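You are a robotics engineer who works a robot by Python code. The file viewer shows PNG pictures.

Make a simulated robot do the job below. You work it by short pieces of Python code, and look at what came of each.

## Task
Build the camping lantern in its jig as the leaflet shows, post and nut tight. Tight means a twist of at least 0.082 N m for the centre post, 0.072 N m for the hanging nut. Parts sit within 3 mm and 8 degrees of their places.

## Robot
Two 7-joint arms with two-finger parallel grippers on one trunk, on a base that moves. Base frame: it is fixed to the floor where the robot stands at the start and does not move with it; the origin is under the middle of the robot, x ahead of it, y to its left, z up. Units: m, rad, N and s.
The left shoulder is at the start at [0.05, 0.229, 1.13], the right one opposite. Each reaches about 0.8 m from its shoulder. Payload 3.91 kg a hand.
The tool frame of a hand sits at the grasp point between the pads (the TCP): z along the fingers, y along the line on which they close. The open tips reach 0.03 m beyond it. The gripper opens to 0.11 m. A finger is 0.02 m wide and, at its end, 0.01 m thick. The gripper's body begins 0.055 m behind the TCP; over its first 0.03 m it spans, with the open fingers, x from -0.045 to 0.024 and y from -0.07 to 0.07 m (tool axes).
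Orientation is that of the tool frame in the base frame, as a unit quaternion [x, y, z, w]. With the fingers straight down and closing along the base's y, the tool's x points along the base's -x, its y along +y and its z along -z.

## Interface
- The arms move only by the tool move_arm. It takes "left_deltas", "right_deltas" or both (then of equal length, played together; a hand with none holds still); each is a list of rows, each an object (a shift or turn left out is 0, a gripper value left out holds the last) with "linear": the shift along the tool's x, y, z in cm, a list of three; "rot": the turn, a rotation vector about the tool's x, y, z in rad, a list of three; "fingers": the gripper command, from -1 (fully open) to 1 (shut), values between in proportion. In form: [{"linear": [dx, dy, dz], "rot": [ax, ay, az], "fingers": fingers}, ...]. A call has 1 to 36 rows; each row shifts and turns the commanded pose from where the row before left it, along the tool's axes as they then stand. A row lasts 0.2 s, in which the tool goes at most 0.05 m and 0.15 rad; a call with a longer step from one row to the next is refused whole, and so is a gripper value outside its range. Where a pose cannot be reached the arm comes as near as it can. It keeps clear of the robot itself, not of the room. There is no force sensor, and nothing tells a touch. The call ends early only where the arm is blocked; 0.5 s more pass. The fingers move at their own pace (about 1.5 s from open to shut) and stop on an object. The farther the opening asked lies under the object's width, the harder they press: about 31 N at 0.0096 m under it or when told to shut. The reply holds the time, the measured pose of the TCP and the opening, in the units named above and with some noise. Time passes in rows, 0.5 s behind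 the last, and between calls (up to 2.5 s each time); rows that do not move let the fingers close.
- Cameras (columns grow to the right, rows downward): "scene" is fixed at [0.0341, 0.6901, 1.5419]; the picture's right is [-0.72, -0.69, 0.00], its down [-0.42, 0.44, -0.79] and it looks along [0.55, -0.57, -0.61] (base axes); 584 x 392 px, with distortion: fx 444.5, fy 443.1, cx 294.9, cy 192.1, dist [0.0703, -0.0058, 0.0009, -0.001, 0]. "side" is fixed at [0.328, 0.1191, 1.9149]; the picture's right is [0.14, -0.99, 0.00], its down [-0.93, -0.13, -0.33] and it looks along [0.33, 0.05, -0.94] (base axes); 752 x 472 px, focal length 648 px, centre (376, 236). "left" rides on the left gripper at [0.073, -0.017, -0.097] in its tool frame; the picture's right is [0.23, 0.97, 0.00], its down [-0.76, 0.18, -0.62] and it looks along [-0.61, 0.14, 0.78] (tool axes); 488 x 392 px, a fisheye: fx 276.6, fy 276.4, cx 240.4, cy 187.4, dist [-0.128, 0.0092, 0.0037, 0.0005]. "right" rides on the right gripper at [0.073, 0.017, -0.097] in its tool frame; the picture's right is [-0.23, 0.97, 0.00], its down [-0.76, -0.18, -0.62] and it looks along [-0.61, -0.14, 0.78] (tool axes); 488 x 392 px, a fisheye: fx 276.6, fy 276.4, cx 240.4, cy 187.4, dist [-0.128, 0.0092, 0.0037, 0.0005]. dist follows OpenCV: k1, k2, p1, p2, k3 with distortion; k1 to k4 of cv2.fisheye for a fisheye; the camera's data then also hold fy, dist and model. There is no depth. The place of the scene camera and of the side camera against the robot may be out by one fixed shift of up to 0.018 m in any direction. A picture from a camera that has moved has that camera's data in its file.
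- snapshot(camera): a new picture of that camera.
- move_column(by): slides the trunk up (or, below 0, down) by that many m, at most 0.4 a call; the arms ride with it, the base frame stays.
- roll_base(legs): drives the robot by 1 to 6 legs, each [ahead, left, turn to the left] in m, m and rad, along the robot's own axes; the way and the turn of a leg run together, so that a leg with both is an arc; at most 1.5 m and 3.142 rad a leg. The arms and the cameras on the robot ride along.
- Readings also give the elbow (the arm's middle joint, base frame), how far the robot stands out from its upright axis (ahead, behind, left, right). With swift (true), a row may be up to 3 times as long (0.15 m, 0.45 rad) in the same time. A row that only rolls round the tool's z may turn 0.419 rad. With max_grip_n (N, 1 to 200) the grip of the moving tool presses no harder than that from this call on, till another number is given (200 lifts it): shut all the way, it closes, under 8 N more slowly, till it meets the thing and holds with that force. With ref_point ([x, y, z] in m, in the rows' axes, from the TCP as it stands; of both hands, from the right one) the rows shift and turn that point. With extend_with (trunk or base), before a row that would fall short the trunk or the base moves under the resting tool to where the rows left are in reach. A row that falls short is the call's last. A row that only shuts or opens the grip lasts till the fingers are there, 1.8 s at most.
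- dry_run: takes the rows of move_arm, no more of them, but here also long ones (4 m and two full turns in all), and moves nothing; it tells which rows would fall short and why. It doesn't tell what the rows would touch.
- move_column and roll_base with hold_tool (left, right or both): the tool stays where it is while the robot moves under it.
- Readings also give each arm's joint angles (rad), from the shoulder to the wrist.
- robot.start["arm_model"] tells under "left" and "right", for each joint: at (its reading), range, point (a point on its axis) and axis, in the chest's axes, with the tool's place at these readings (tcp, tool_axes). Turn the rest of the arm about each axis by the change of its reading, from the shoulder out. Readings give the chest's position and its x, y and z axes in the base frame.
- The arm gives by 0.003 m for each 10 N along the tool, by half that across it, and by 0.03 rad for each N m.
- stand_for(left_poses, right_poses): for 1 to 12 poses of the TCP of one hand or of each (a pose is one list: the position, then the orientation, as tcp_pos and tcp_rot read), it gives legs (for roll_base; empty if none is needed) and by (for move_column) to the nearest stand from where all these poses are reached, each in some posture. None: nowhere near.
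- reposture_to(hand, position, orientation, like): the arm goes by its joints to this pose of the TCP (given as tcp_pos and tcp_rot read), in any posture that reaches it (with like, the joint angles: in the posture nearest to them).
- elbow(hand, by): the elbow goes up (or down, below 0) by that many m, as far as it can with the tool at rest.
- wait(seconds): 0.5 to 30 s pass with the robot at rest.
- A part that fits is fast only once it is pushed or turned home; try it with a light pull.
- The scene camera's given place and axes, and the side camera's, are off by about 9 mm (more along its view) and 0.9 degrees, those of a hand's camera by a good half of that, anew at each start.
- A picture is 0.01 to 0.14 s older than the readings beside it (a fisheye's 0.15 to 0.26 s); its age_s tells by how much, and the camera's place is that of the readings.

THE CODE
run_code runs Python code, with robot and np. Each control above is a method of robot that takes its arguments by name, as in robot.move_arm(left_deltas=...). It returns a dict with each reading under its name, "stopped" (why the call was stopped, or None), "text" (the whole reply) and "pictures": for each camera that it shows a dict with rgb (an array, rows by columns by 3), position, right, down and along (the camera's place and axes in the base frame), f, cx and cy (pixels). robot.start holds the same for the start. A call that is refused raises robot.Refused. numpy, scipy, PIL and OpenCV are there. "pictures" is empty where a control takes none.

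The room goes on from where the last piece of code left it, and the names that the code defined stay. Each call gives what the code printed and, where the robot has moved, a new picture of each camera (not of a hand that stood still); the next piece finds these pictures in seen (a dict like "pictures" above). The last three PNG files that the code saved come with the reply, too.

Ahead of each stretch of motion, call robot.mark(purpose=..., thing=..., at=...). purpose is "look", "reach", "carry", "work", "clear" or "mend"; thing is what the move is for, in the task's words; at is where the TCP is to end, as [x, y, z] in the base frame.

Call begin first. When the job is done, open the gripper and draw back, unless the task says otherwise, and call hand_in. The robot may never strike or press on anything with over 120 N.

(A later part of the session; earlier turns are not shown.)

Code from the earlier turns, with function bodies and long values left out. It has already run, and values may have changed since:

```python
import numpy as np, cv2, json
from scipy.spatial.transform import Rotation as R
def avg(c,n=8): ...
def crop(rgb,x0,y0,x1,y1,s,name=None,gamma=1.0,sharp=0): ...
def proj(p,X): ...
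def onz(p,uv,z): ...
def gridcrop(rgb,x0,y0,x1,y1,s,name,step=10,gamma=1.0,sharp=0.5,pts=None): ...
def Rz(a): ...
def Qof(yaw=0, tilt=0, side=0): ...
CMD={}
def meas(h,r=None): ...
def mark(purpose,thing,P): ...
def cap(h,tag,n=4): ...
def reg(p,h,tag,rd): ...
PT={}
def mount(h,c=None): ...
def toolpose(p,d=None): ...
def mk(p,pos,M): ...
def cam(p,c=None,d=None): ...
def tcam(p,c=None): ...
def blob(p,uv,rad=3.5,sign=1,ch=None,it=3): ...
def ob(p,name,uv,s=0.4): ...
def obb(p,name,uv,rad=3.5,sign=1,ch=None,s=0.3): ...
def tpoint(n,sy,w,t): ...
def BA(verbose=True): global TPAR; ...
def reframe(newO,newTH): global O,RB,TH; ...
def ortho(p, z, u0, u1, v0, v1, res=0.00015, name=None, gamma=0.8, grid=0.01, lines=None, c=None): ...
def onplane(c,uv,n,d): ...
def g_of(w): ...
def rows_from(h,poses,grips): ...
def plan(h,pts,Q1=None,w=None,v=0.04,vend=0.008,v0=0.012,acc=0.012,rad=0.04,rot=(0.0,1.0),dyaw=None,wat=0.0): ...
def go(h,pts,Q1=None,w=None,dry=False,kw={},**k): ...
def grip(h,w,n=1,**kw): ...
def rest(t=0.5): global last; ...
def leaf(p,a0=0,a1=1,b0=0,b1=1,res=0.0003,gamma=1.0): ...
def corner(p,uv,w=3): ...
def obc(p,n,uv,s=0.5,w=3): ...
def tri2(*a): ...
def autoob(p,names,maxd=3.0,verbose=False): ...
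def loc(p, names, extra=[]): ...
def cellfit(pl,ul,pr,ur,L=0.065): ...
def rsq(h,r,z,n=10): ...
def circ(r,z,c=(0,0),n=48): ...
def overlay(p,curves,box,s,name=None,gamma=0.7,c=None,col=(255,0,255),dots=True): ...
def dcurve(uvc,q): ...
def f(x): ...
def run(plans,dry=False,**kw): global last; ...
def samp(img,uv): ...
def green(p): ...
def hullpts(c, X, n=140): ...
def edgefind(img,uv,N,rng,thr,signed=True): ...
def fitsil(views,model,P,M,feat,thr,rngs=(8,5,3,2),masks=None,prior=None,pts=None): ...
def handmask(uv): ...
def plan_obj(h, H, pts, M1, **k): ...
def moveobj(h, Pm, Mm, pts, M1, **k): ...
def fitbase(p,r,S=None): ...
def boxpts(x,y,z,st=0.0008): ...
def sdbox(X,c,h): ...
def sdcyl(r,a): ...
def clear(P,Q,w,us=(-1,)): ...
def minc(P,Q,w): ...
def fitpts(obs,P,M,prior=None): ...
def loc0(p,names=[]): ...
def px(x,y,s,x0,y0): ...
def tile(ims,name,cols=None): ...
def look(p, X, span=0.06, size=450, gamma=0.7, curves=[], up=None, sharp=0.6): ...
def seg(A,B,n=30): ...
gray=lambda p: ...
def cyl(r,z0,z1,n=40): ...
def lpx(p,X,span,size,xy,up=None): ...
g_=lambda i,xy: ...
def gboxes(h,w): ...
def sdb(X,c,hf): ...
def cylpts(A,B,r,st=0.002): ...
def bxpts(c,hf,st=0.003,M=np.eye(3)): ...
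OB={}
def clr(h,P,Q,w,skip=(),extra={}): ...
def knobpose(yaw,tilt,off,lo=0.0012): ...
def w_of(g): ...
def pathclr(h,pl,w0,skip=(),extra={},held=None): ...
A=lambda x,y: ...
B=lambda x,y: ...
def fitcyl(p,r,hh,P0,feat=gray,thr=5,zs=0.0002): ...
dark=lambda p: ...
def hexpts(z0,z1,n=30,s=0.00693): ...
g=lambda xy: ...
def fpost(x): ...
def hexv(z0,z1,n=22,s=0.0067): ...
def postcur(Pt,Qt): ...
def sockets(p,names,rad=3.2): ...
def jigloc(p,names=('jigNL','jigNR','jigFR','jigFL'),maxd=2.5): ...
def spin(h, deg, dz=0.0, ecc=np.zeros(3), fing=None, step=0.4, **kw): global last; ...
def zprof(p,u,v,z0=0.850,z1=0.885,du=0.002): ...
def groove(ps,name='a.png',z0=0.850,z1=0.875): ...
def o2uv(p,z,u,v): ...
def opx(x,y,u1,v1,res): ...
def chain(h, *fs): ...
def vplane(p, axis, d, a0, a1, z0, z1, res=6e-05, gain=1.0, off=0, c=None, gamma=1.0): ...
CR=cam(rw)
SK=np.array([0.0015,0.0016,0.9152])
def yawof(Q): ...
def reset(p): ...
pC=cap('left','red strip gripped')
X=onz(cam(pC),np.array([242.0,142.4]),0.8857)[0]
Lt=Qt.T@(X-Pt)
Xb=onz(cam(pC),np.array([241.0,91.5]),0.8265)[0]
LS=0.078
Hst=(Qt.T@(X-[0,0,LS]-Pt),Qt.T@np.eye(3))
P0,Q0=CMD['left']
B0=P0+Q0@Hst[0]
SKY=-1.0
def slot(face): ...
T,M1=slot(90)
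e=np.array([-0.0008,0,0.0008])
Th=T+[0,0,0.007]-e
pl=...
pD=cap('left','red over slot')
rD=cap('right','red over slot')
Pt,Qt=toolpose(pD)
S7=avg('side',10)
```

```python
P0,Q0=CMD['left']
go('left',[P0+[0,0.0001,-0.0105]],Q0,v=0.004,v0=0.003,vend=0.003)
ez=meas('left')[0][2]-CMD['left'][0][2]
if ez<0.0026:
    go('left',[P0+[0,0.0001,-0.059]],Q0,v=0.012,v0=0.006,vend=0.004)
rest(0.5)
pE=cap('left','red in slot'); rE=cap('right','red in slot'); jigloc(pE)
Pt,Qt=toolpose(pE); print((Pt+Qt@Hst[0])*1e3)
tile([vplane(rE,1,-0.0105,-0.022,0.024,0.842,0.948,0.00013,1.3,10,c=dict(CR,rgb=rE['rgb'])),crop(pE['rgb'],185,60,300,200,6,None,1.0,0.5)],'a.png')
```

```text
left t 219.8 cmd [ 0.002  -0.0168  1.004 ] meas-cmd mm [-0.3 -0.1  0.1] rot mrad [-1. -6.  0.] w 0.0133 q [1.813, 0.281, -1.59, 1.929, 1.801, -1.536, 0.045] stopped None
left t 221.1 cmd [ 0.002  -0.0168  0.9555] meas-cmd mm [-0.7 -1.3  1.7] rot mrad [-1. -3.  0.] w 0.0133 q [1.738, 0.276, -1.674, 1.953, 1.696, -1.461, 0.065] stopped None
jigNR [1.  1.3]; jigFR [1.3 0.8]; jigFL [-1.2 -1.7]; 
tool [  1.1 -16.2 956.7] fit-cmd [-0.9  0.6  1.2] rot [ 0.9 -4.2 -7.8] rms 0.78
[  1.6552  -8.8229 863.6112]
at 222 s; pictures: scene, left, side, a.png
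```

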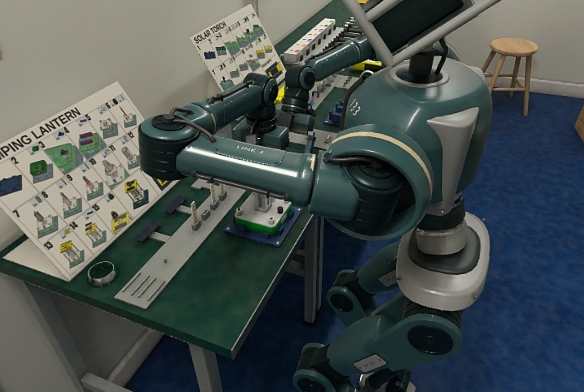

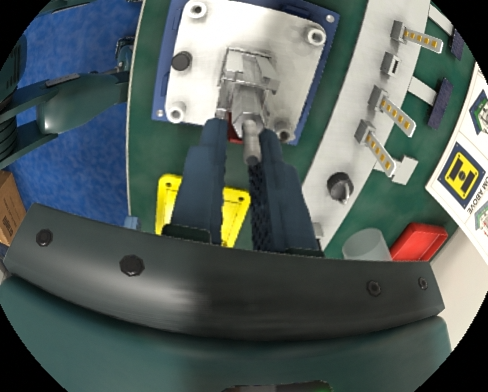

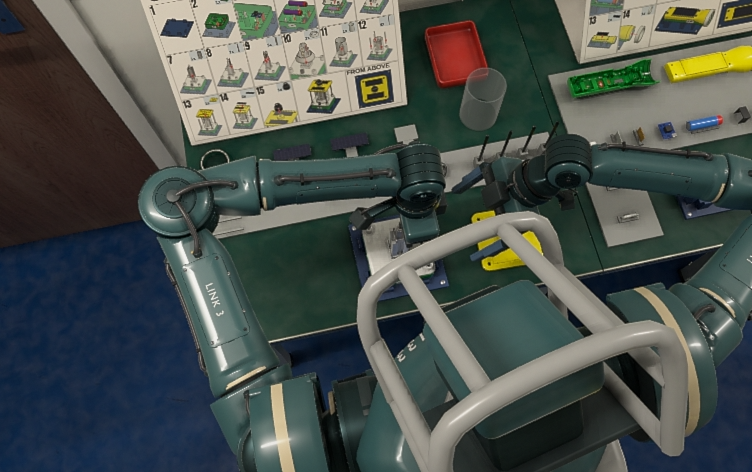

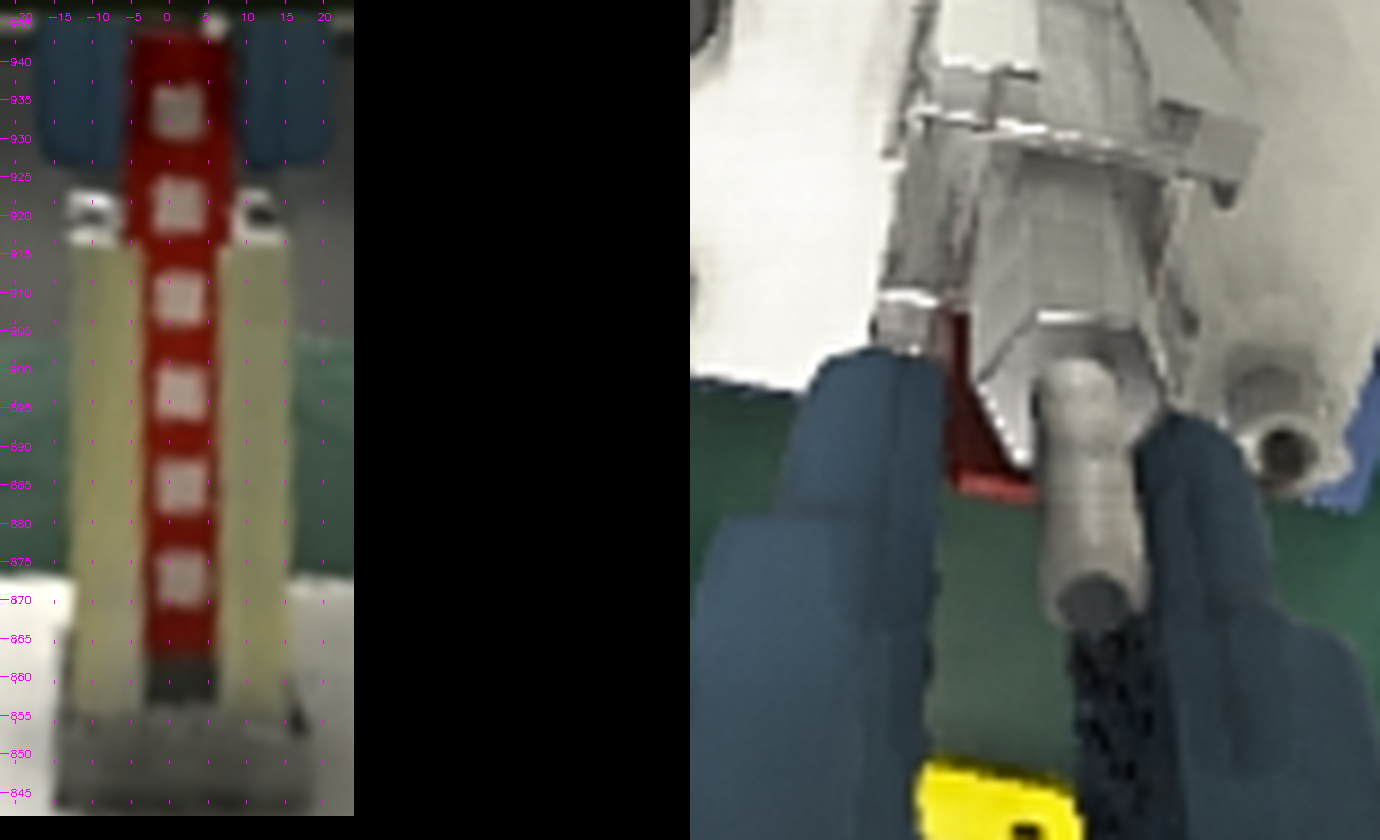

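```python
P0,Q0=CMD['left']
mark('work','red LED strip',P0+[0,0,-0.006])
go('left',[P0+[0,0,-0.009]],Q0,v=0.004,v0=0.004,vend=0.002); rest(0.5)
pF=cap('left','red home'); rF=cap('right','red home')
tile([vplane(p,1,-0.0105,-0.022,0.024,0.842,0.948,0.00013,1.3,10,c=dict(CR,rgb=p['rgb'])) for p in(rE,rF)],'a.png')
```

```text
left t 222.4 cmd [ 0.002  -0.0168  0.9465] meas-cmd mm [-1.6 -1.2  5.5] rot mrad [ 1. -9. -1.] w 0.0133 q [1.726, 0.276, -1.684, 1.953, 1.679, -1.454, 0.066] stopped None
at 223 s; pictures: scene, left, side, a.png
```

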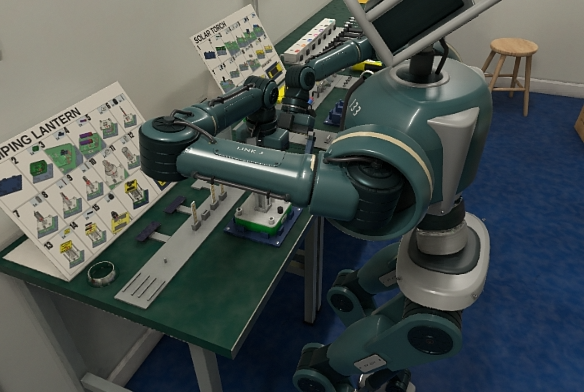

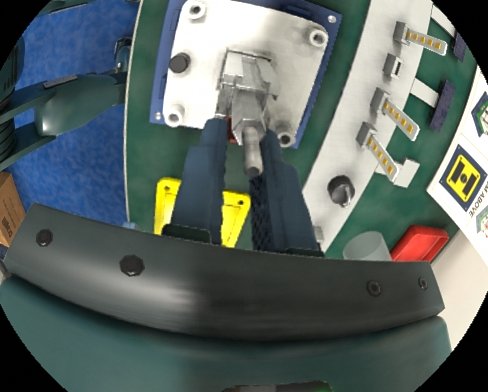

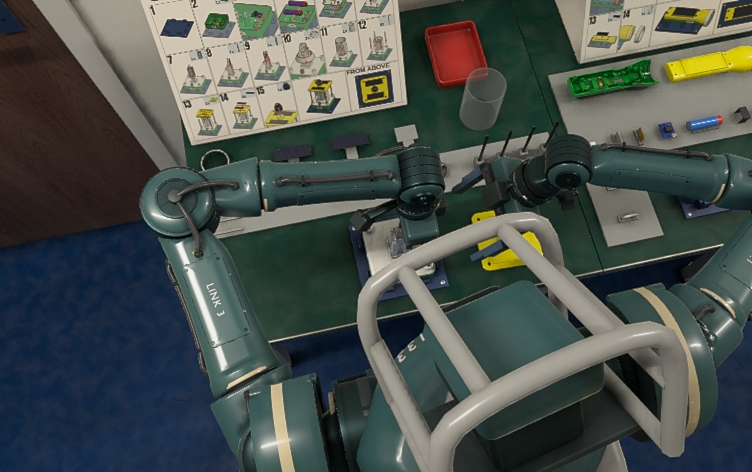

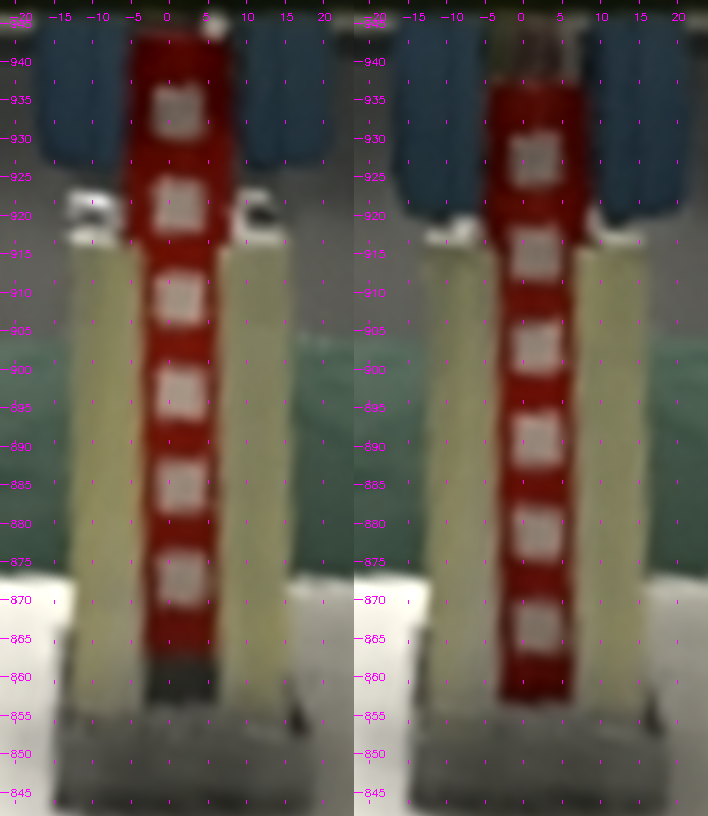

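```python
def stripob(face):
    T,M=slot(face); return bxpts([T[0],T[1],0.897],np.array([0.0012,0.007,0.040]),0.002,M)
OB['sR']=stripob(90)
def release_up(h,w,relief,dz=0.03):
    P0,Q0=CMD[h]; z=[relief*0.7,relief,relief,relief+0.0005,relief+0.002,relief+0.008,relief+dz*0.6,relief+dz]
    return [(P0+[0,0,k],Q0) for k in z],[None]+[g_of(w)]*7
def to_strip(k,yaw,xoff=0.0076,via=None):
    G=PT['led'+k]+[-xoff,0,0.015]; e=np.array([-0.0012,-0.0005,0.0008])
    mark('reach','white LED strip',G)
    P0,Q0=CMD['left']; Ge=G-e; top=np.array([P0[0],P0[1],1.025]); mid=(top+Ge)/2; mid[2]=1.022
    mid[:2]=top[:2]*0.6+Ge[:2]*0.4
    pl=chain('left',lambda:plan('left',[top,mid,Ge+[0,0,0.06],Ge+[0,0,0.022]],Qof(yaw),w=0.027,v=0.035,v0=0.018,vend=0.012,rad=0.02,dyaw=np.radians(yaw-yawof(Q0)),rot=(0.14,0.92)),
      lambda:plan('left',[Ge],Qof(yaw),v=0.01,v0=0.009,vend=0.004))
    return pl
mark('clear','red LED strip',CMD['left'][0]+[0,0,0.035])
run({'left':release_up('left',0.027,0.004)},max_grip_n=200)
pl=to_strip('1',0); print(len(pl[0]),pathclr('left',pl,0.027)); run({'left':pl},dry=True)
rG=cap('right','red released')
tile([vplane(p,1,-0.0105,-0.022,0.024,0.842,0.948,0.00016,1.3,10,c=dict(CR,rgb=p['rgb'])) for p in(rF,rG)],'a.png')
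```

```text
left t 224.9 cmd [ 0.002  -0.0168  0.9805] meas-cmd mm [-0.7  0.9  1.4] rot mrad [-0. -0.  2.] w 0.0271 q [1.77, 0.284, -1.623, 1.943, 1.751, -1.504, 0.052] stopped None
17 [(6.0, 'led1', 'tip', [0.133, 0.091, 0.914]), (12.3, 'post', 'tip', [0.002, -0.017, 1.004]), (37.5, 'sR', 'tip', [0.002, -0.017, 1.004]), (49.9, 'led3', 'finger', [0.133, 0.091, 0.9])]
17 rows every row is in reach
at 225 s; pictures: scene, left, side, a.png
```

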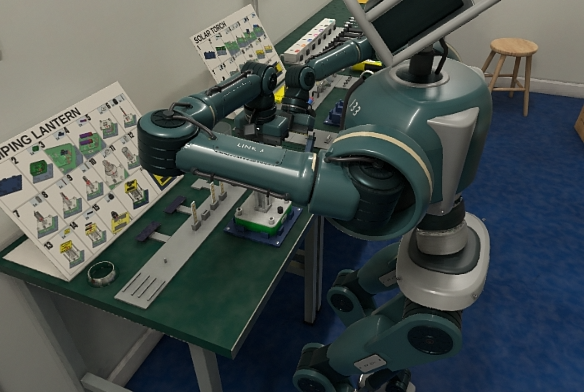

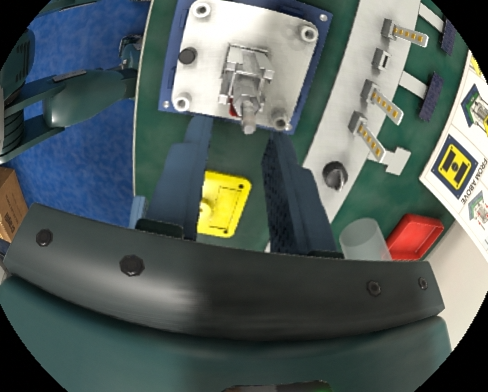

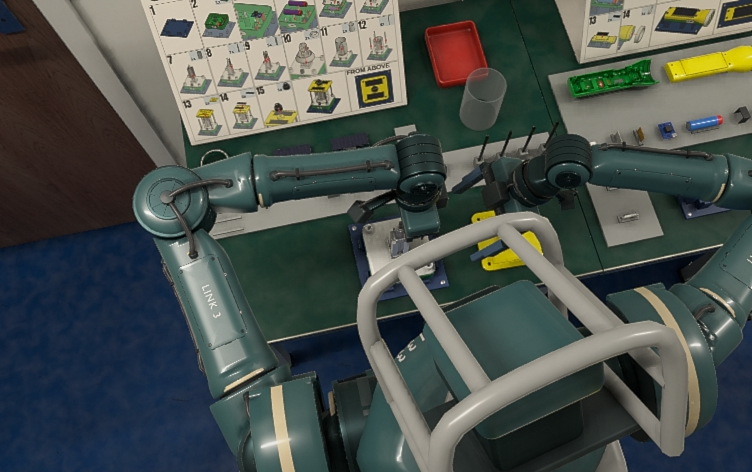

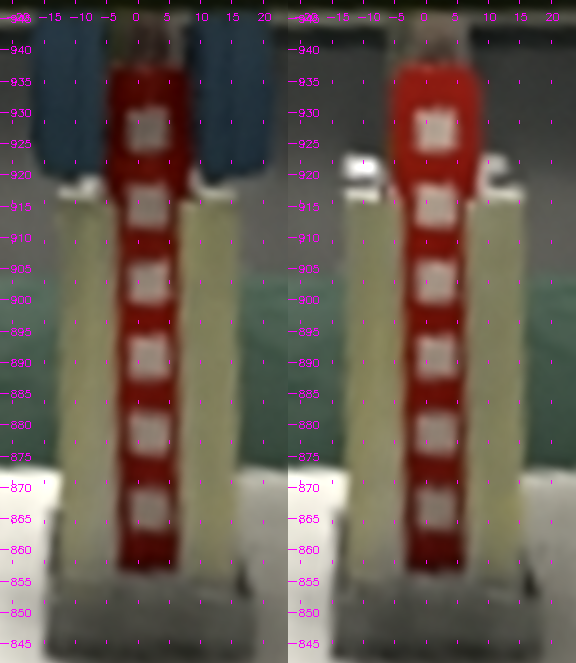

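```python
run({'left':pl}); rest(0.5)
pH=cap('left','at strip 1')
gridcrop(pH['rgb'],40,50,330,200,5,'a.png',10,0.9,pts=[proj(cam(pH),PT['led'+k][None])[0] for k in '134'])
print([np.round(proj(cam(pH),PT['led'+k][None])[0],1) for k in '134'],toolpose(pH)[0])
```

```text
left t 228.6 cmd [0.1327 0.0912 0.8999] meas-cmd mm [-2.1  0.5  1.1] rot mrad [ 4. -3.  1.] w 0.0271 q [1.688, 0.49, -1.843, 1.642, 1.656, -1.349, 1.121] stopped None
[array([232.7, 168.4]), array([ 75.7, 141.4]), array([ 27.2, 134. ])] [0.1319 0.0916 0.9007]
at 229 s; pictures: scene, left, side, a.png
```

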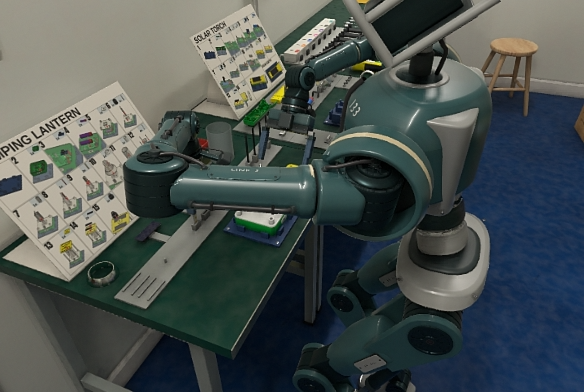

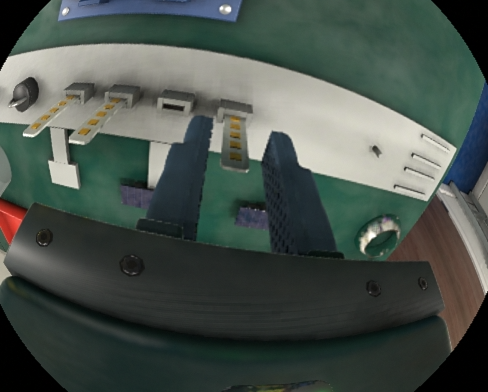

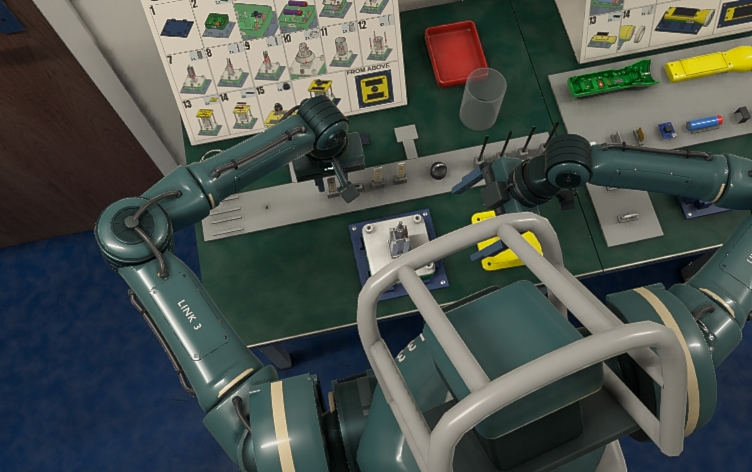

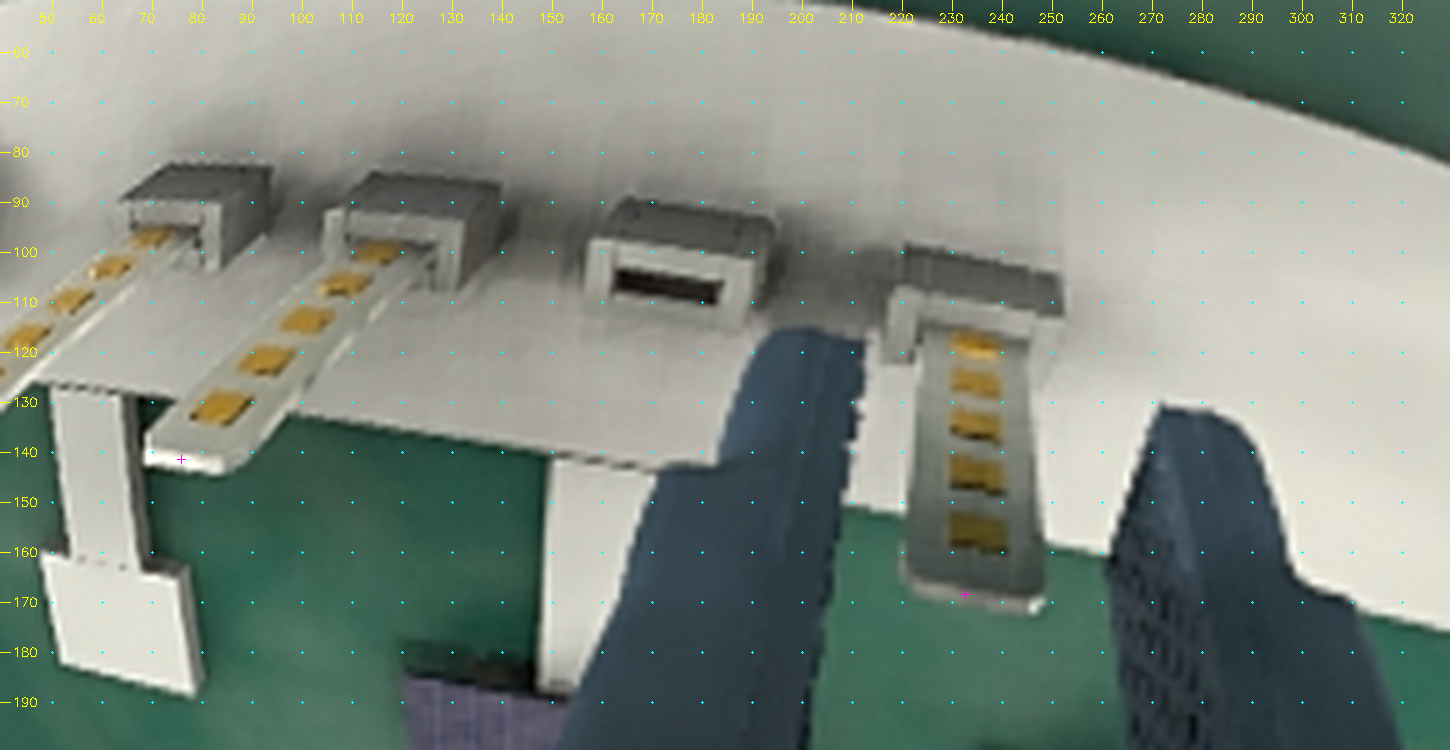

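```python
ob(pH,'led1',(234.5,169.2),0.6); ob(pH,'led3',(76.5,142),0.5); jigloc(pH,('jigFL','jigFR'))
Pt,Qt=toolpose(pH); X=onz(cam(pH),np.array([234.5,169.2]),0.8857)[0]; Lt=Qt.T@(X-Pt); print(X*1e3,Lt*1e3)
d=Qt@np.array([Lt[0]+0.0070,Lt[1],0]); print(d*1e3)
P0,Q0=CMD['left']
if np.linalg.norm(d)>0.0009: go('left',[P0+d],Q0,w=0.02,v=0.001,v0=0.001,vend=0.001)
grip('left',0,1,max_grip_n=15); rest(0.5)
pI=cap('left','strip 1 gripped')
gridcrop(pI['rgb'],40,50,330,200,5,'a.png',10,0.9)
```

```text
jigFL [2.  1.3]; jigFR [-0.6  1.2]; 
tool [131.4  90.8 900.6] fit-cmd [-1.3 -0.5  0.7] rot [ 4.  -1.8  1.1] rms 0.68
[138.6739  90.7544 885.7   ] [-7.2506 -0.0835 14.8654]
[ 0.2507 -0.0833  0.0001]
left t 230.3 cmd [0.1327 0.0912 0.8999] meas-cmd mm [-2.   0.5  0.9] rot mrad [ 3. -5.  1.] w 0.0132 q [1.686, 0.49, -1.843, 1.642, 1.655, -1.349, 1.121] stopped None
at 231 s; pictures: scene, left, side, a.png
```

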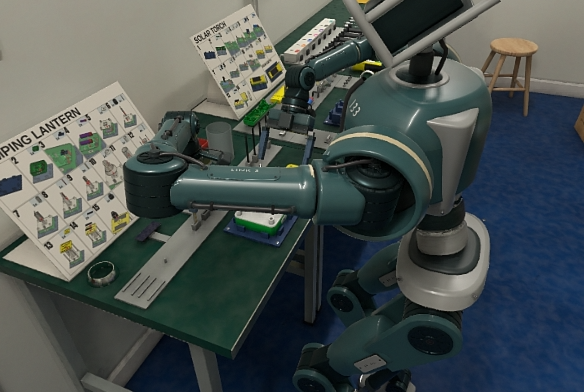

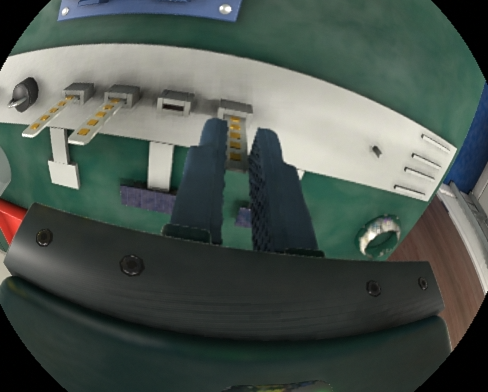

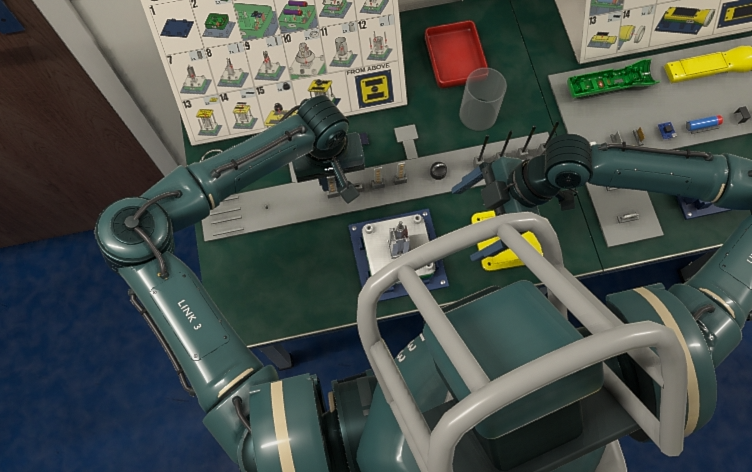

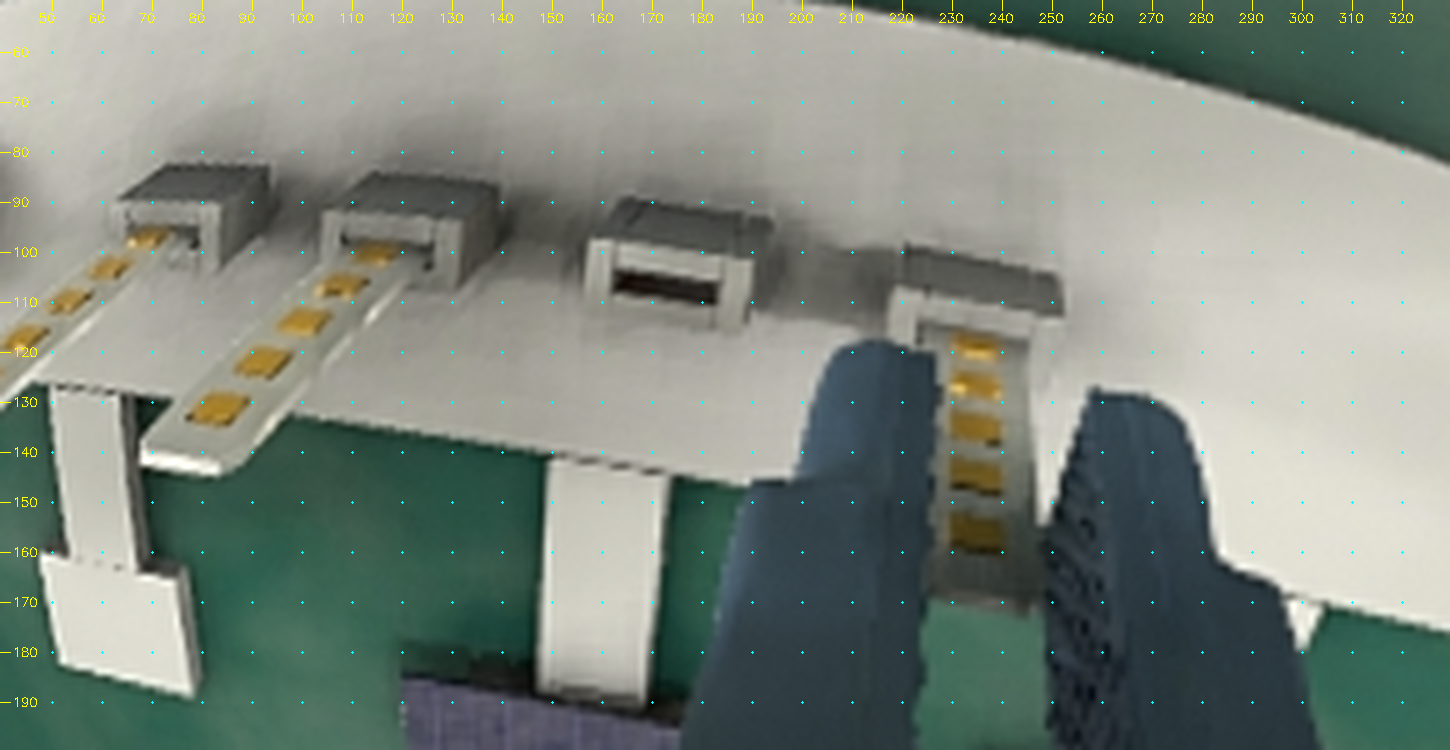

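```python
LS=0.0798; SK=np.array([0.0015,0.0019,0.9152])
def inhand(p,uv,lean=0.0007):
    Pt,Qt=toolpose(p); X=onz(cam(p),np.array(uv,float),0.8857)[0]
    M=R.from_rotvec([0,-lean/LS,0]).as_matrix()
    H=(Qt.T@(X-M[:,2]*LS-Pt),Qt.T@M); H[0][1]=0; print('top in tool',Qt.T@(X-Pt)*1e3,'bottom',H[0]*1e3); return H
ob(pI,'led1',(234.5,169.4),0.6); ob(pI,'led3',(75.8,142),0.5); jigloc(pI,('jigFL','jigFR'))
Hst=inhand(pI,(234.5,169.4)); del OB['led1']
def carry_strip(face,vias,rot=(0.2,0.88),dyaw=None,e=np.array([-0.0003,0.0003,0.0007])):
    P0,Q0=CMD['left']; B0=P0+Q0@Hst[0]; T,M1=slot(face); Th=T+[0,0,0.005]-e; out=M1@[-1,0,0]
    mark('carry','white LED strip',T+out*0.0075+[0,0,0.036])
    pl=chain('left',lambda:plan_obj('left',Hst,[B0+[0,0,0.03]],(Q0@Hst[1]),v=0.02,v0=0.005,vend=0.02),
       lambda:plan_obj('left',Hst,[B0+[0,0,0.107]]+vias+[Th+out*0.003+[0,0,0.010],Th],M1,v=0.03,v0=0.025,vend=0.004,rad=0.018,rot=rot,dyaw=dyaw))
    print([(np.round(p+q@Hst[0],3).tolist(),round(yawof(q))) for p,q in pl[0]])
    # clearance of the strip itself
    Lp=bxpts([0,0,LS/2],np.array([0.001,0.007,LS/2]),0.004); best={}
    from scipy.spatial import cKDTree
    for n,X in OB.items():
        t=cKDTree(X); best[n]=min(t.query((Lp@Hst[1].T+Hst[0])@q.T+p)[0].min() for p,q in pl[0])
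    print('strip',sorted([(round(v*1e3,1),n) for n,v in best.items()])[:4]); print('hand',pathclr('left',pl,0.014))
    return pl
pl=carry_strip(-90,[[0.07,0.06,0.935],[0.018,0.03,0.938]])
run({'left':pl},dry=True)
```

```text
jigFL [1.8 0.5]; jigFR [-0.9  0.7]; 
tool [131.4  90.9 900.1] fit-cmd [-1.3 -0.4  0.3] rot [ 3.3 -2.8  1.6] rms 0.82
top in tool [-7.0882 -0.1182 14.4671] bottom [-7.5615  0.     94.2653]
[([0.14, 0.091, 0.816], 0), ([0.14, 0.091, 0.836], 0), ([0.14, 0.091, 0.864], 0), ([0.14, 0.091, 0.889], -3), ([0.139, 0.091, 0.903], -11), ([0.131, 0.087, 0.915], -19), ([0.119, 0.082, 0.92], -27), ([0.106, 0.076, 0.924], -34), ([0.093, 0.07, 0.928], -42), ([0.08, 0.065, 0.932], -50), ([0.068, 0.058, 0.934], -58), ([0.055, 0.051, 0.936], -66), ([0.042, 0.044, 0.937], -74), ([0.03, 0.037, 0.937], -82), ([0.018, 0.029, 0.936], -90), ([0.004, 0.017, 0.928], -91), ([0.002, 0.013, 0.92], -91)]
strip [(np.float64(3.8), 'post'), (np.float64(4.1), 'sink'), (np.float64(20.2), 'sR'), (np.float64(69.6), 'led3')]
hand [(11.8, 'post', 'tip', [0.002, 0.02, 1.014]), (50.2, 'sR', 'tip', [0.002, 0.02, 1.014]), (59.4, 'led3', 'finger', [0.133, 0.091, 0.911]), (68.2, 'sink', 'tip', [0.002, 0.02, 1.014])]
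17 rows every row is in reach
at 231 s; pictures: scene, side
```

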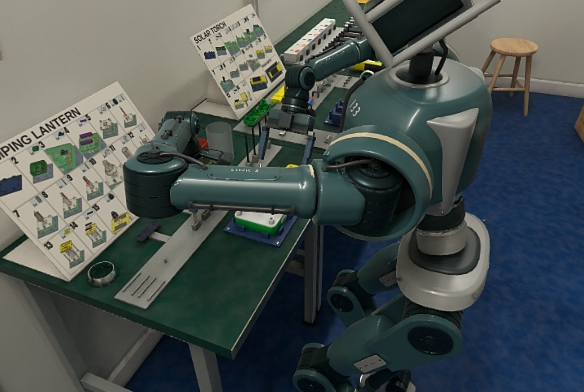

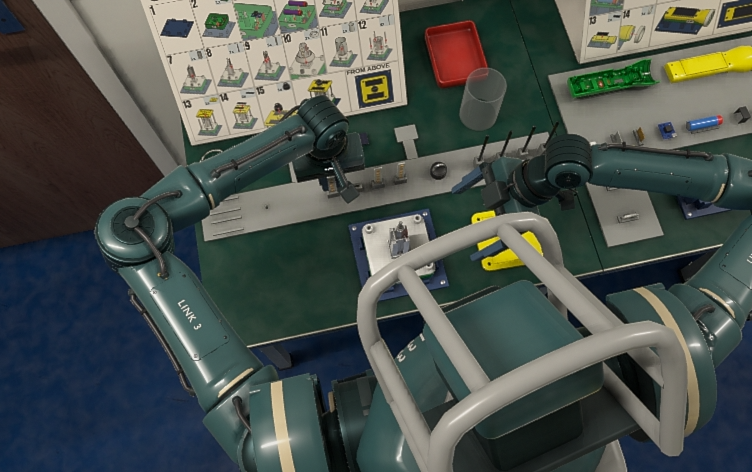

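```python
run({'left':pl}); rest(0.5)
pJ=cap('left','strip 1 over slot'); rJ=cap('right','strip 1 over slot'); jigloc(pJ)
Pt,Qt=toolpose(pJ); Bs=Pt+Qt@Hst[0]; print(Bs*1e3,slot(-90)[0]*1e3)
tile([ortho(pJ,z,-0.018,0.02,-0.008,0.026,0.00006,None,1.0,0.002) for z in(0.9152,Bs[2])],'a.png')
```

```text
left t 234.8 cmd [0.0018 0.0198 1.0138] meas-cmd mm [-1.8 -0.2  0.7] rot mrad [-0. -5.  5.] w 0.0132 q [1.834, 0.4, -1.59, 2.012, 1.817, -1.55, 0.016] stopped None
jigNL [ 1.4 -0.9]; jigNR [0.9 0.7]; jigFL [ 0.  -1.7]; 
tool [   0.7   19.1 1014.8] fit-cmd [-1.1 -0.7  0.9] rot [-0.3 -4.6  4.2] rms 0.81
[  1.3869  12.0994 920.448 ] [  1.6955  13.0983 915.2   ]
at 235 s; pictures: scene, left, side, a.png
```

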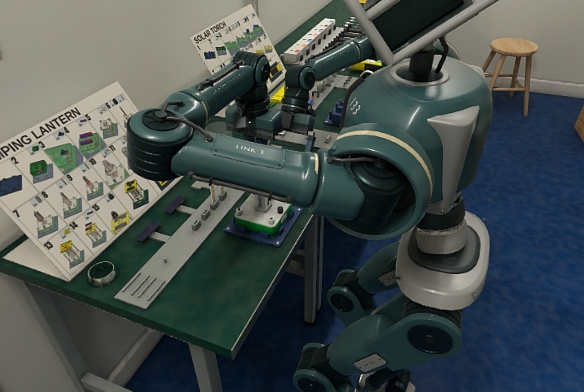

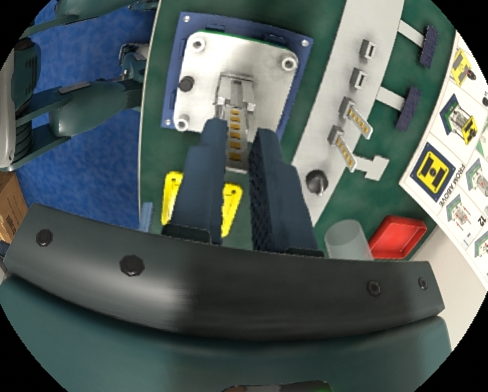

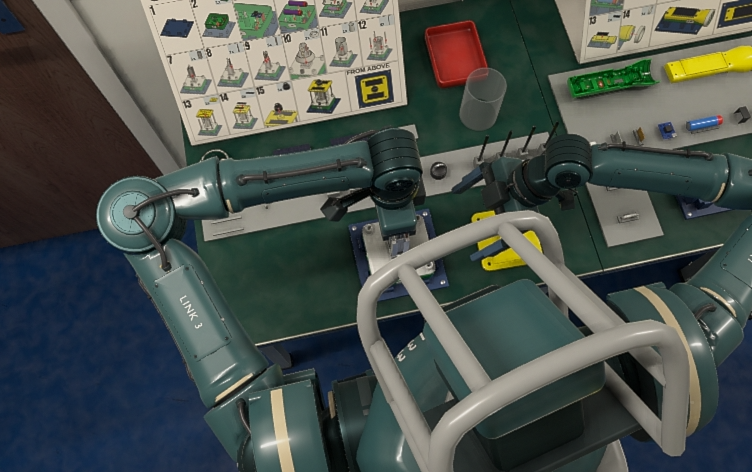

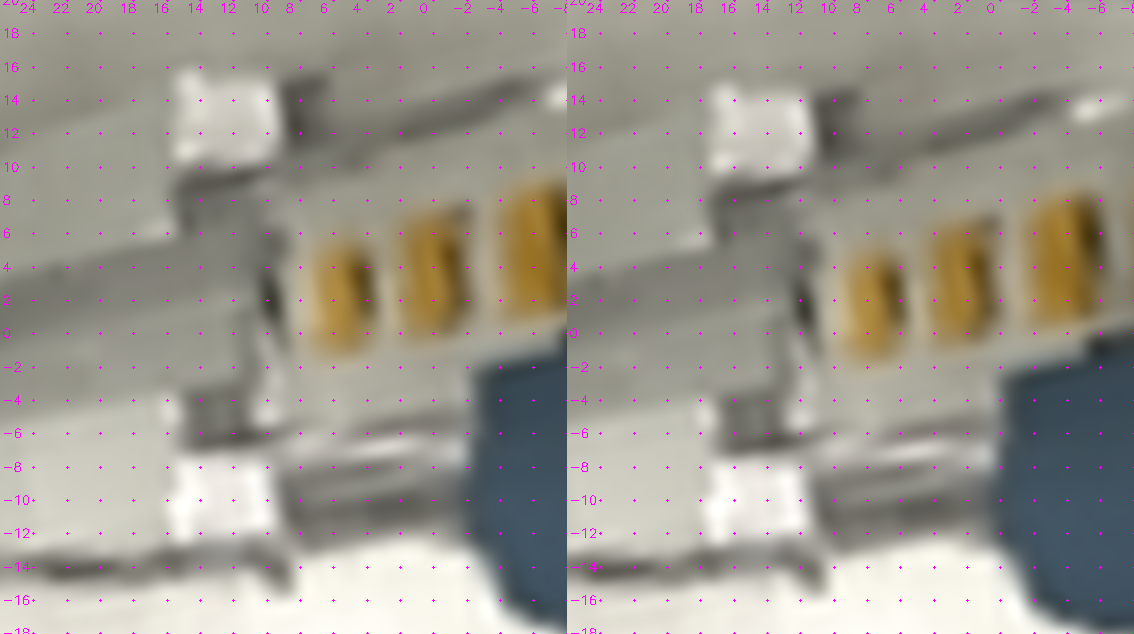

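```python
def fix_strip(Bobs,Top,T,M1,dz):
    # observed bottom and top of the held strip -> command that sets it upright over T, lowered by dz
    P0,Q0=CMD['left']; a=Top-Bobs; a/=np.linalg.norm(a); rv=np.cross(a,[0,0,1.]); Rm=R.from_rotvec(rv).as_matrix()
    Pt,Qt=toolpose(plast); Pn=np.array([T[0],T[1],Bobs[2]-dz])+Rm@(Pt-Bobs)
    print('turn deg',np.degrees(rv),'shift',(Pn-Pt)*1e3); return P0+(Pn-Pt),Rm@Q0
def insert_strip(P1,Q1,gap):
    # gap: what is left between the strip's end and the sink's top at P1
    go('left',[P1],Q1,v=0.002,v0=0.002,vend=0.002) if False else None
    pl=chain('left',lambda:plan('left',[P1],Q1,v=0.0012,v0=0.0012,vend=0.0012),lambda:plan('left',[P1-[0,0,gap+0.005]],Q1,v=0.004,v0=0.003,vend=0.003))
    run({'left':pl})
    ez=meas('left')[0][2]-CMD['left'][0][2]
    if ez>0.0028: print('BLOCKED'); return False
    go('left',[P1-[0,0,gap+0.054]],Q1,v=0.012,v0=0.006,vend=0.004)
    return True
plast=pJ
Top=Bs+Qt@Hst[1][:,2]*LS; Bobs=np.array([0.0009,0.0105,Bs[2]]); Top[0]=0.0007; print(Top*1e3)
P1,Q1=fix_strip(Bobs,Top,[0.0014,0.0124],None,0.0015)
ok=insert_strip(P1,Q1,Bs[2]-0.0015-0.9152); rest(0.5)
pK=cap('left','strip 1 in slot'); rK=cap('right','strip 1 in slot'); jigloc(pK)
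tile([vplane(rK,1,0.0131,-0.022,0.024,0.88,0.948,0.0001,1.3,10,c=dict(CR,rgb=rK['rgb'])),crop(pK['rgb'],185,70,300,200,6,None,1.0,0.5)],'a.png')
```

```text
[   0.7      12.1205 1000.2472]
turn deg [ 1.1633  0.1436 -0.    ] shift [ 0.7365 -0.0163 -1.3441]
left t 236.6 cmd [0.0025 0.0198 1.0037] meas-cmd mm [-1.5 -0.1 -0.2] rot mrad [3. 1. 5.] w 0.0132 q [1.819, 0.384, -1.609, 2.004, 1.803, -1.553, 0.017] stopped None
left t 238.0 cmd [0.0025 0.0198 0.9547] meas-cmd mm [-1.1 -0.9  2.3] rot mrad [3. 1. 5.] w 0.0132 q [1.733, 0.38, -1.682, 2.026, 1.686, -1.487, 0.038] stopped None
jigNL [ 2.1 -1.6]; jigNR [1.2 1. ]; jigFL [-0.1 -2. ]; 
tool [  1.1  18.3 956.6] fit-cmd [-1.5 -1.5  1.9] rot [2.4 1.8 2.3] rms 1.11
at 239 s; pictures: scene, left, side, a.png
```

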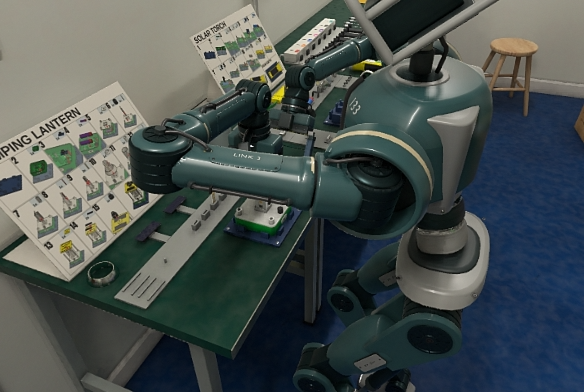

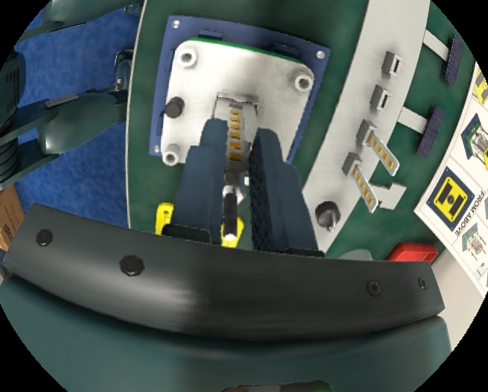

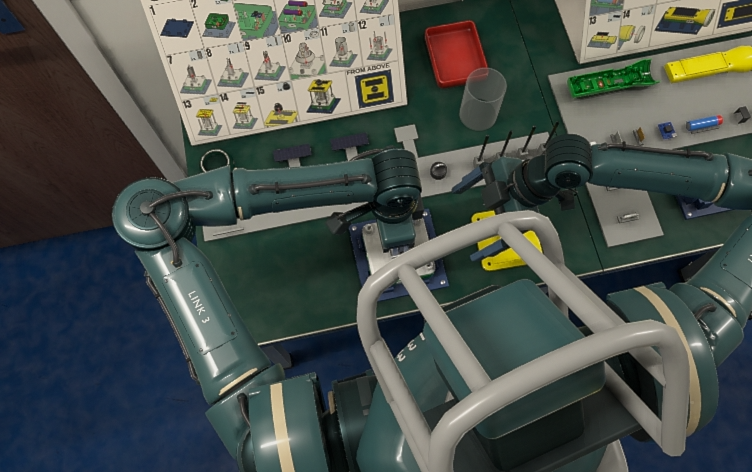

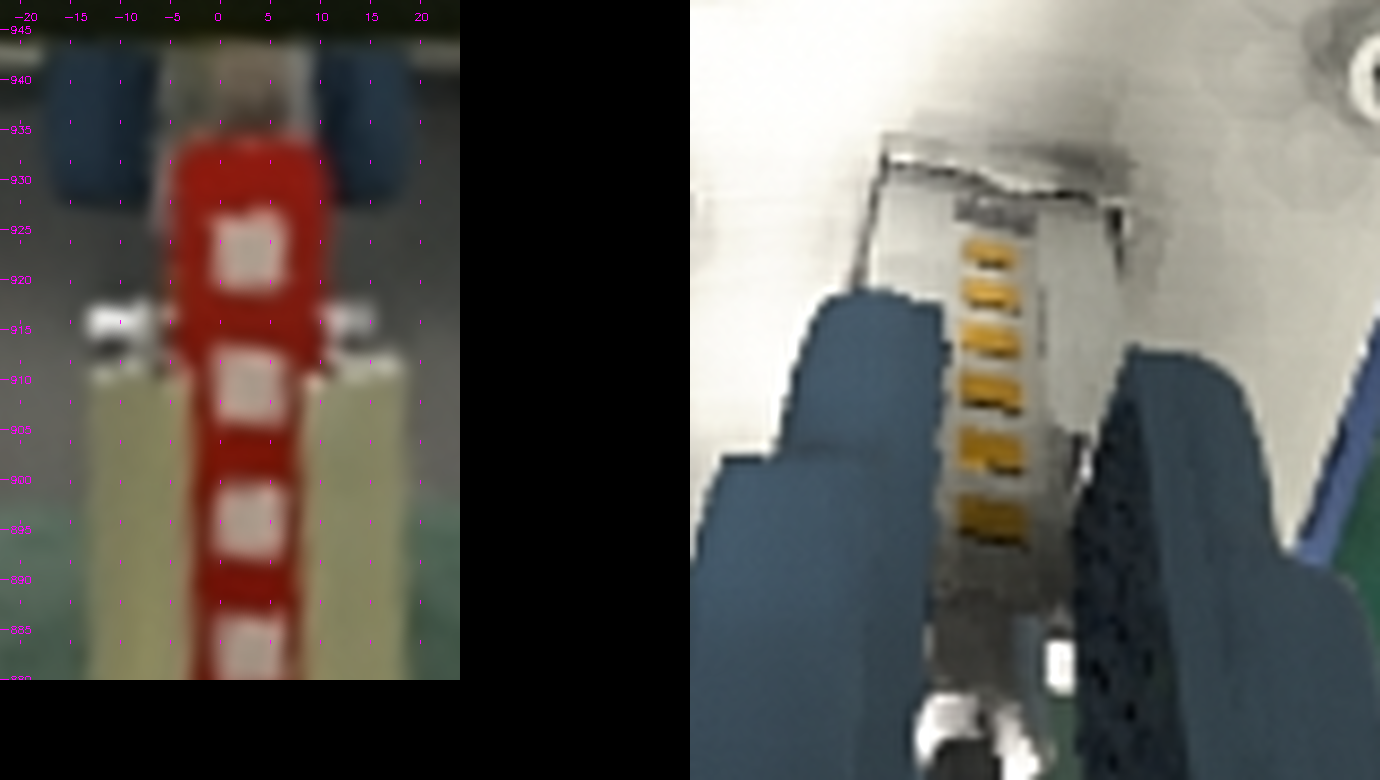

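```python
P0,Q0=CMD['left']
mark('work','white LED strip',P0+[0,0,-0.005])
go('left',[P0+[0,0,-0.0085]],Q0,v=0.004,v0=0.004,vend=0.002)
ez=meas('left')[0][2]-CMD['left'][0][2]
if ez>0.0032:
    mark('clear','white LED strip',CMD['left'][0]+[0,0,0.035])
    run({'left':release_up('left',0.027,0.004)},max_grip_n=200)
rest(0.5)
pL1=cap('left','strip 1 released'); rL1=cap('right','strip 1 released'); jigloc(pL1)
tile([vplane(rL1,1,0.0131,-0.022,0.024,0.88,0.948,0.0001,1.3,10,c=dict(CR,rgb=rL1['rgb'])),crop(pL1['rgb'],185,60,300,180,6,None,1.0,0.5)],'a.png')
Pt,Qt=toolpose(pL1)
tile([vplane(pL1,1,0.0142,-0.018,0.02,0.845,0.945,0.00013,1.2,20)],'b.png')
```

```text
left t 239.3 cmd [0.0025 0.0198 0.9462] meas-cmd mm [-2.3 -1.6  4.6] rot mrad [1. 0. 2.] w 0.0132 q [1.721, 0.38, -1.689, 2.026, 1.67, -1.48, 0.038] stopped None
left t 241.3 cmd [0.0025 0.0198 0.9802] meas-cmd mm [-0.9  0.3  1.9] rot mrad [ 1. -3.  2.] w 0.0272 q [1.794, 0.386, -1.648, 2.018, 1.761, -1.517, 0.024] stopped None
jigNL [ 2.3 -1.7]; jigNR [1.5 0.1]; jigFL [ 0.1 -2.1]; 
tool [  1.1  18.7 981.7] fit-cmd [-1.5 -1.1  1.5] rot [ 0.3 -0.2  4. ] rms 0.93
at 242 s; pictures: scene, left, side, a.png, b.png
```

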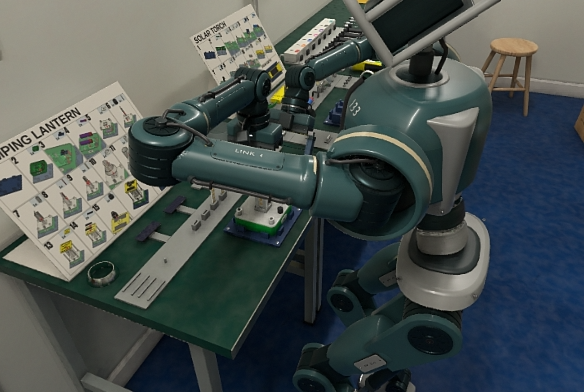

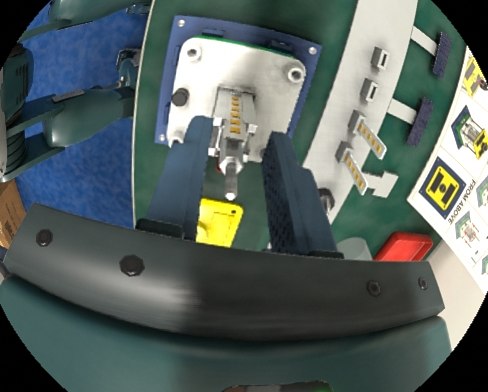

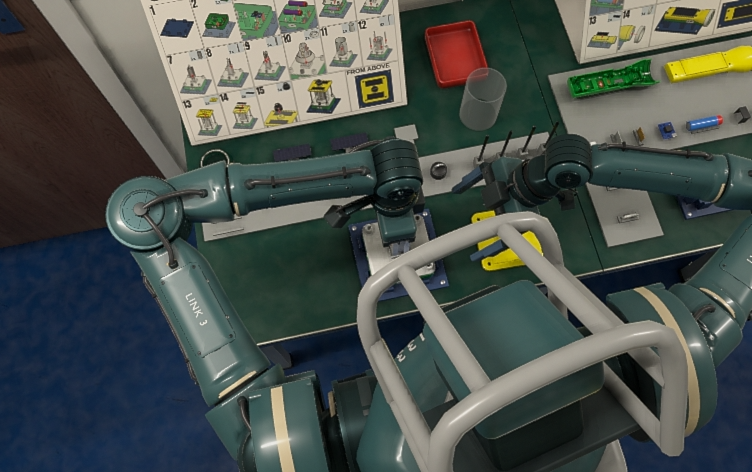

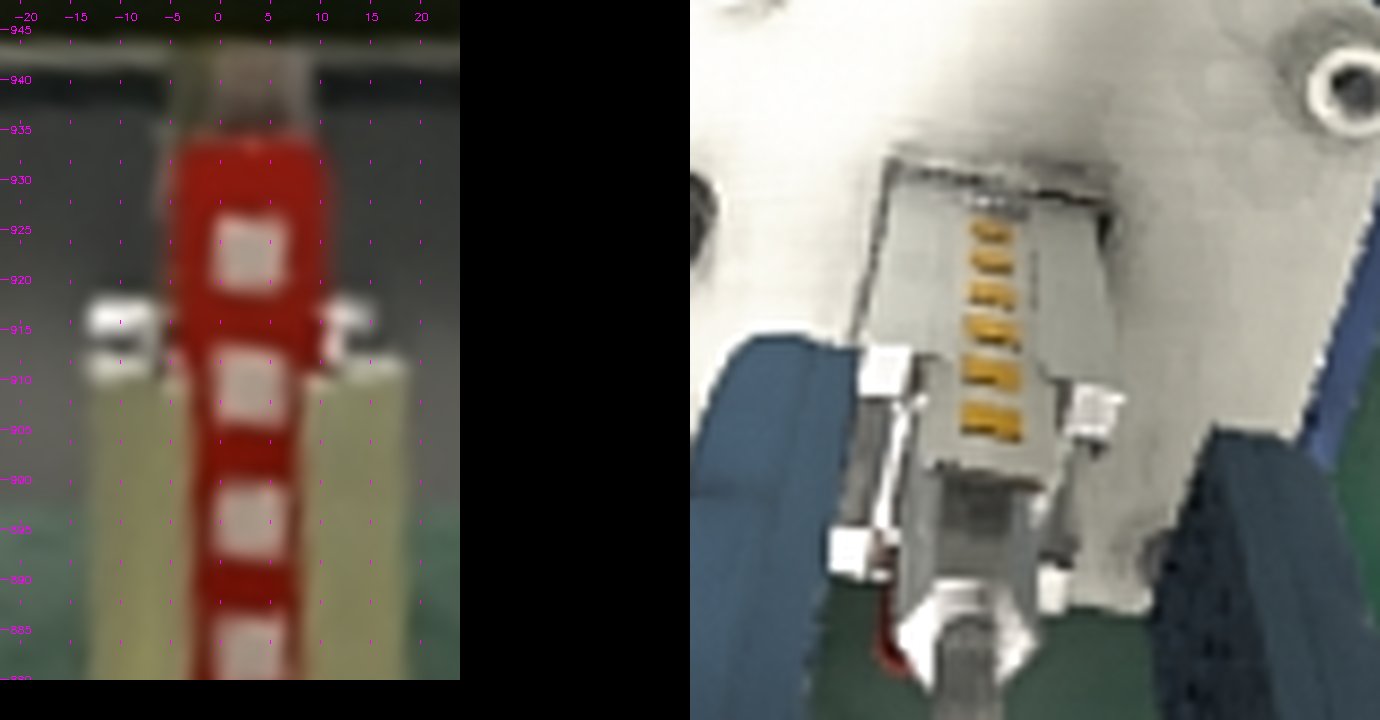

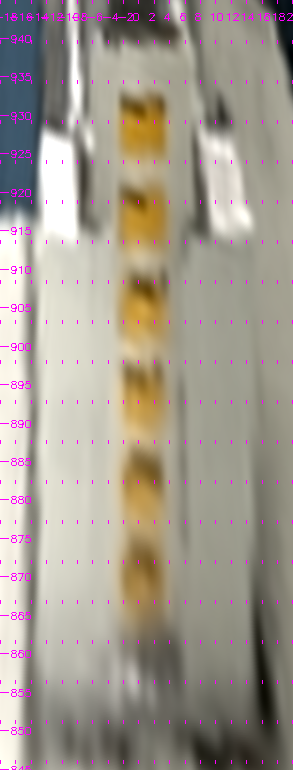

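```python
OB['sL']=stripob(-90)
pl=to_strip('3',-180,0.0078); print(len(pl[0]),pathclr('left',pl,0.027)); run({'left':pl},dry=True)
run({'left':pl}); rest(0.5)
pM=cap('left','at strip 3')
gridcrop(pM['rgb'],130,60,420,200,5,'a.png',10,0.9,pts=[proj(cam(pM),PT['led'+k][None])[0] for k in '34'])
print([np.round(proj(cam(pM),PT['led'+k][None])[0],1) for k in '34'],toolpose(pM)[0])
```

```text
17 [(6.0, 'led3', 'tip', [0.133, 0.008, 0.914]), (11.8, 'led4', 'tip', [0.133, 0.008, 0.914]), (12.6, 'post', 'tip', [0.003, 0.02, 1.003]), (36.0, 'sL', 'tip', [0.003, 0.02, 1.003])]
17 rows every row is in reach
left t 245.5 cmd [0.1325 0.0081 0.8999] meas-cmd mm [-1.   0.4  1.8] rot mrad [ 3. -7.  5.] w 0.0272 q [1.548, 0.269, -1.667, 1.492, 1.55, -1.468, -1.925] stopped None
[array([244., 144.]), array([327.3, 164.2])] [0.1326 0.0085 0.9013]
at 246 s; pictures: scene, left, side, a.png
```

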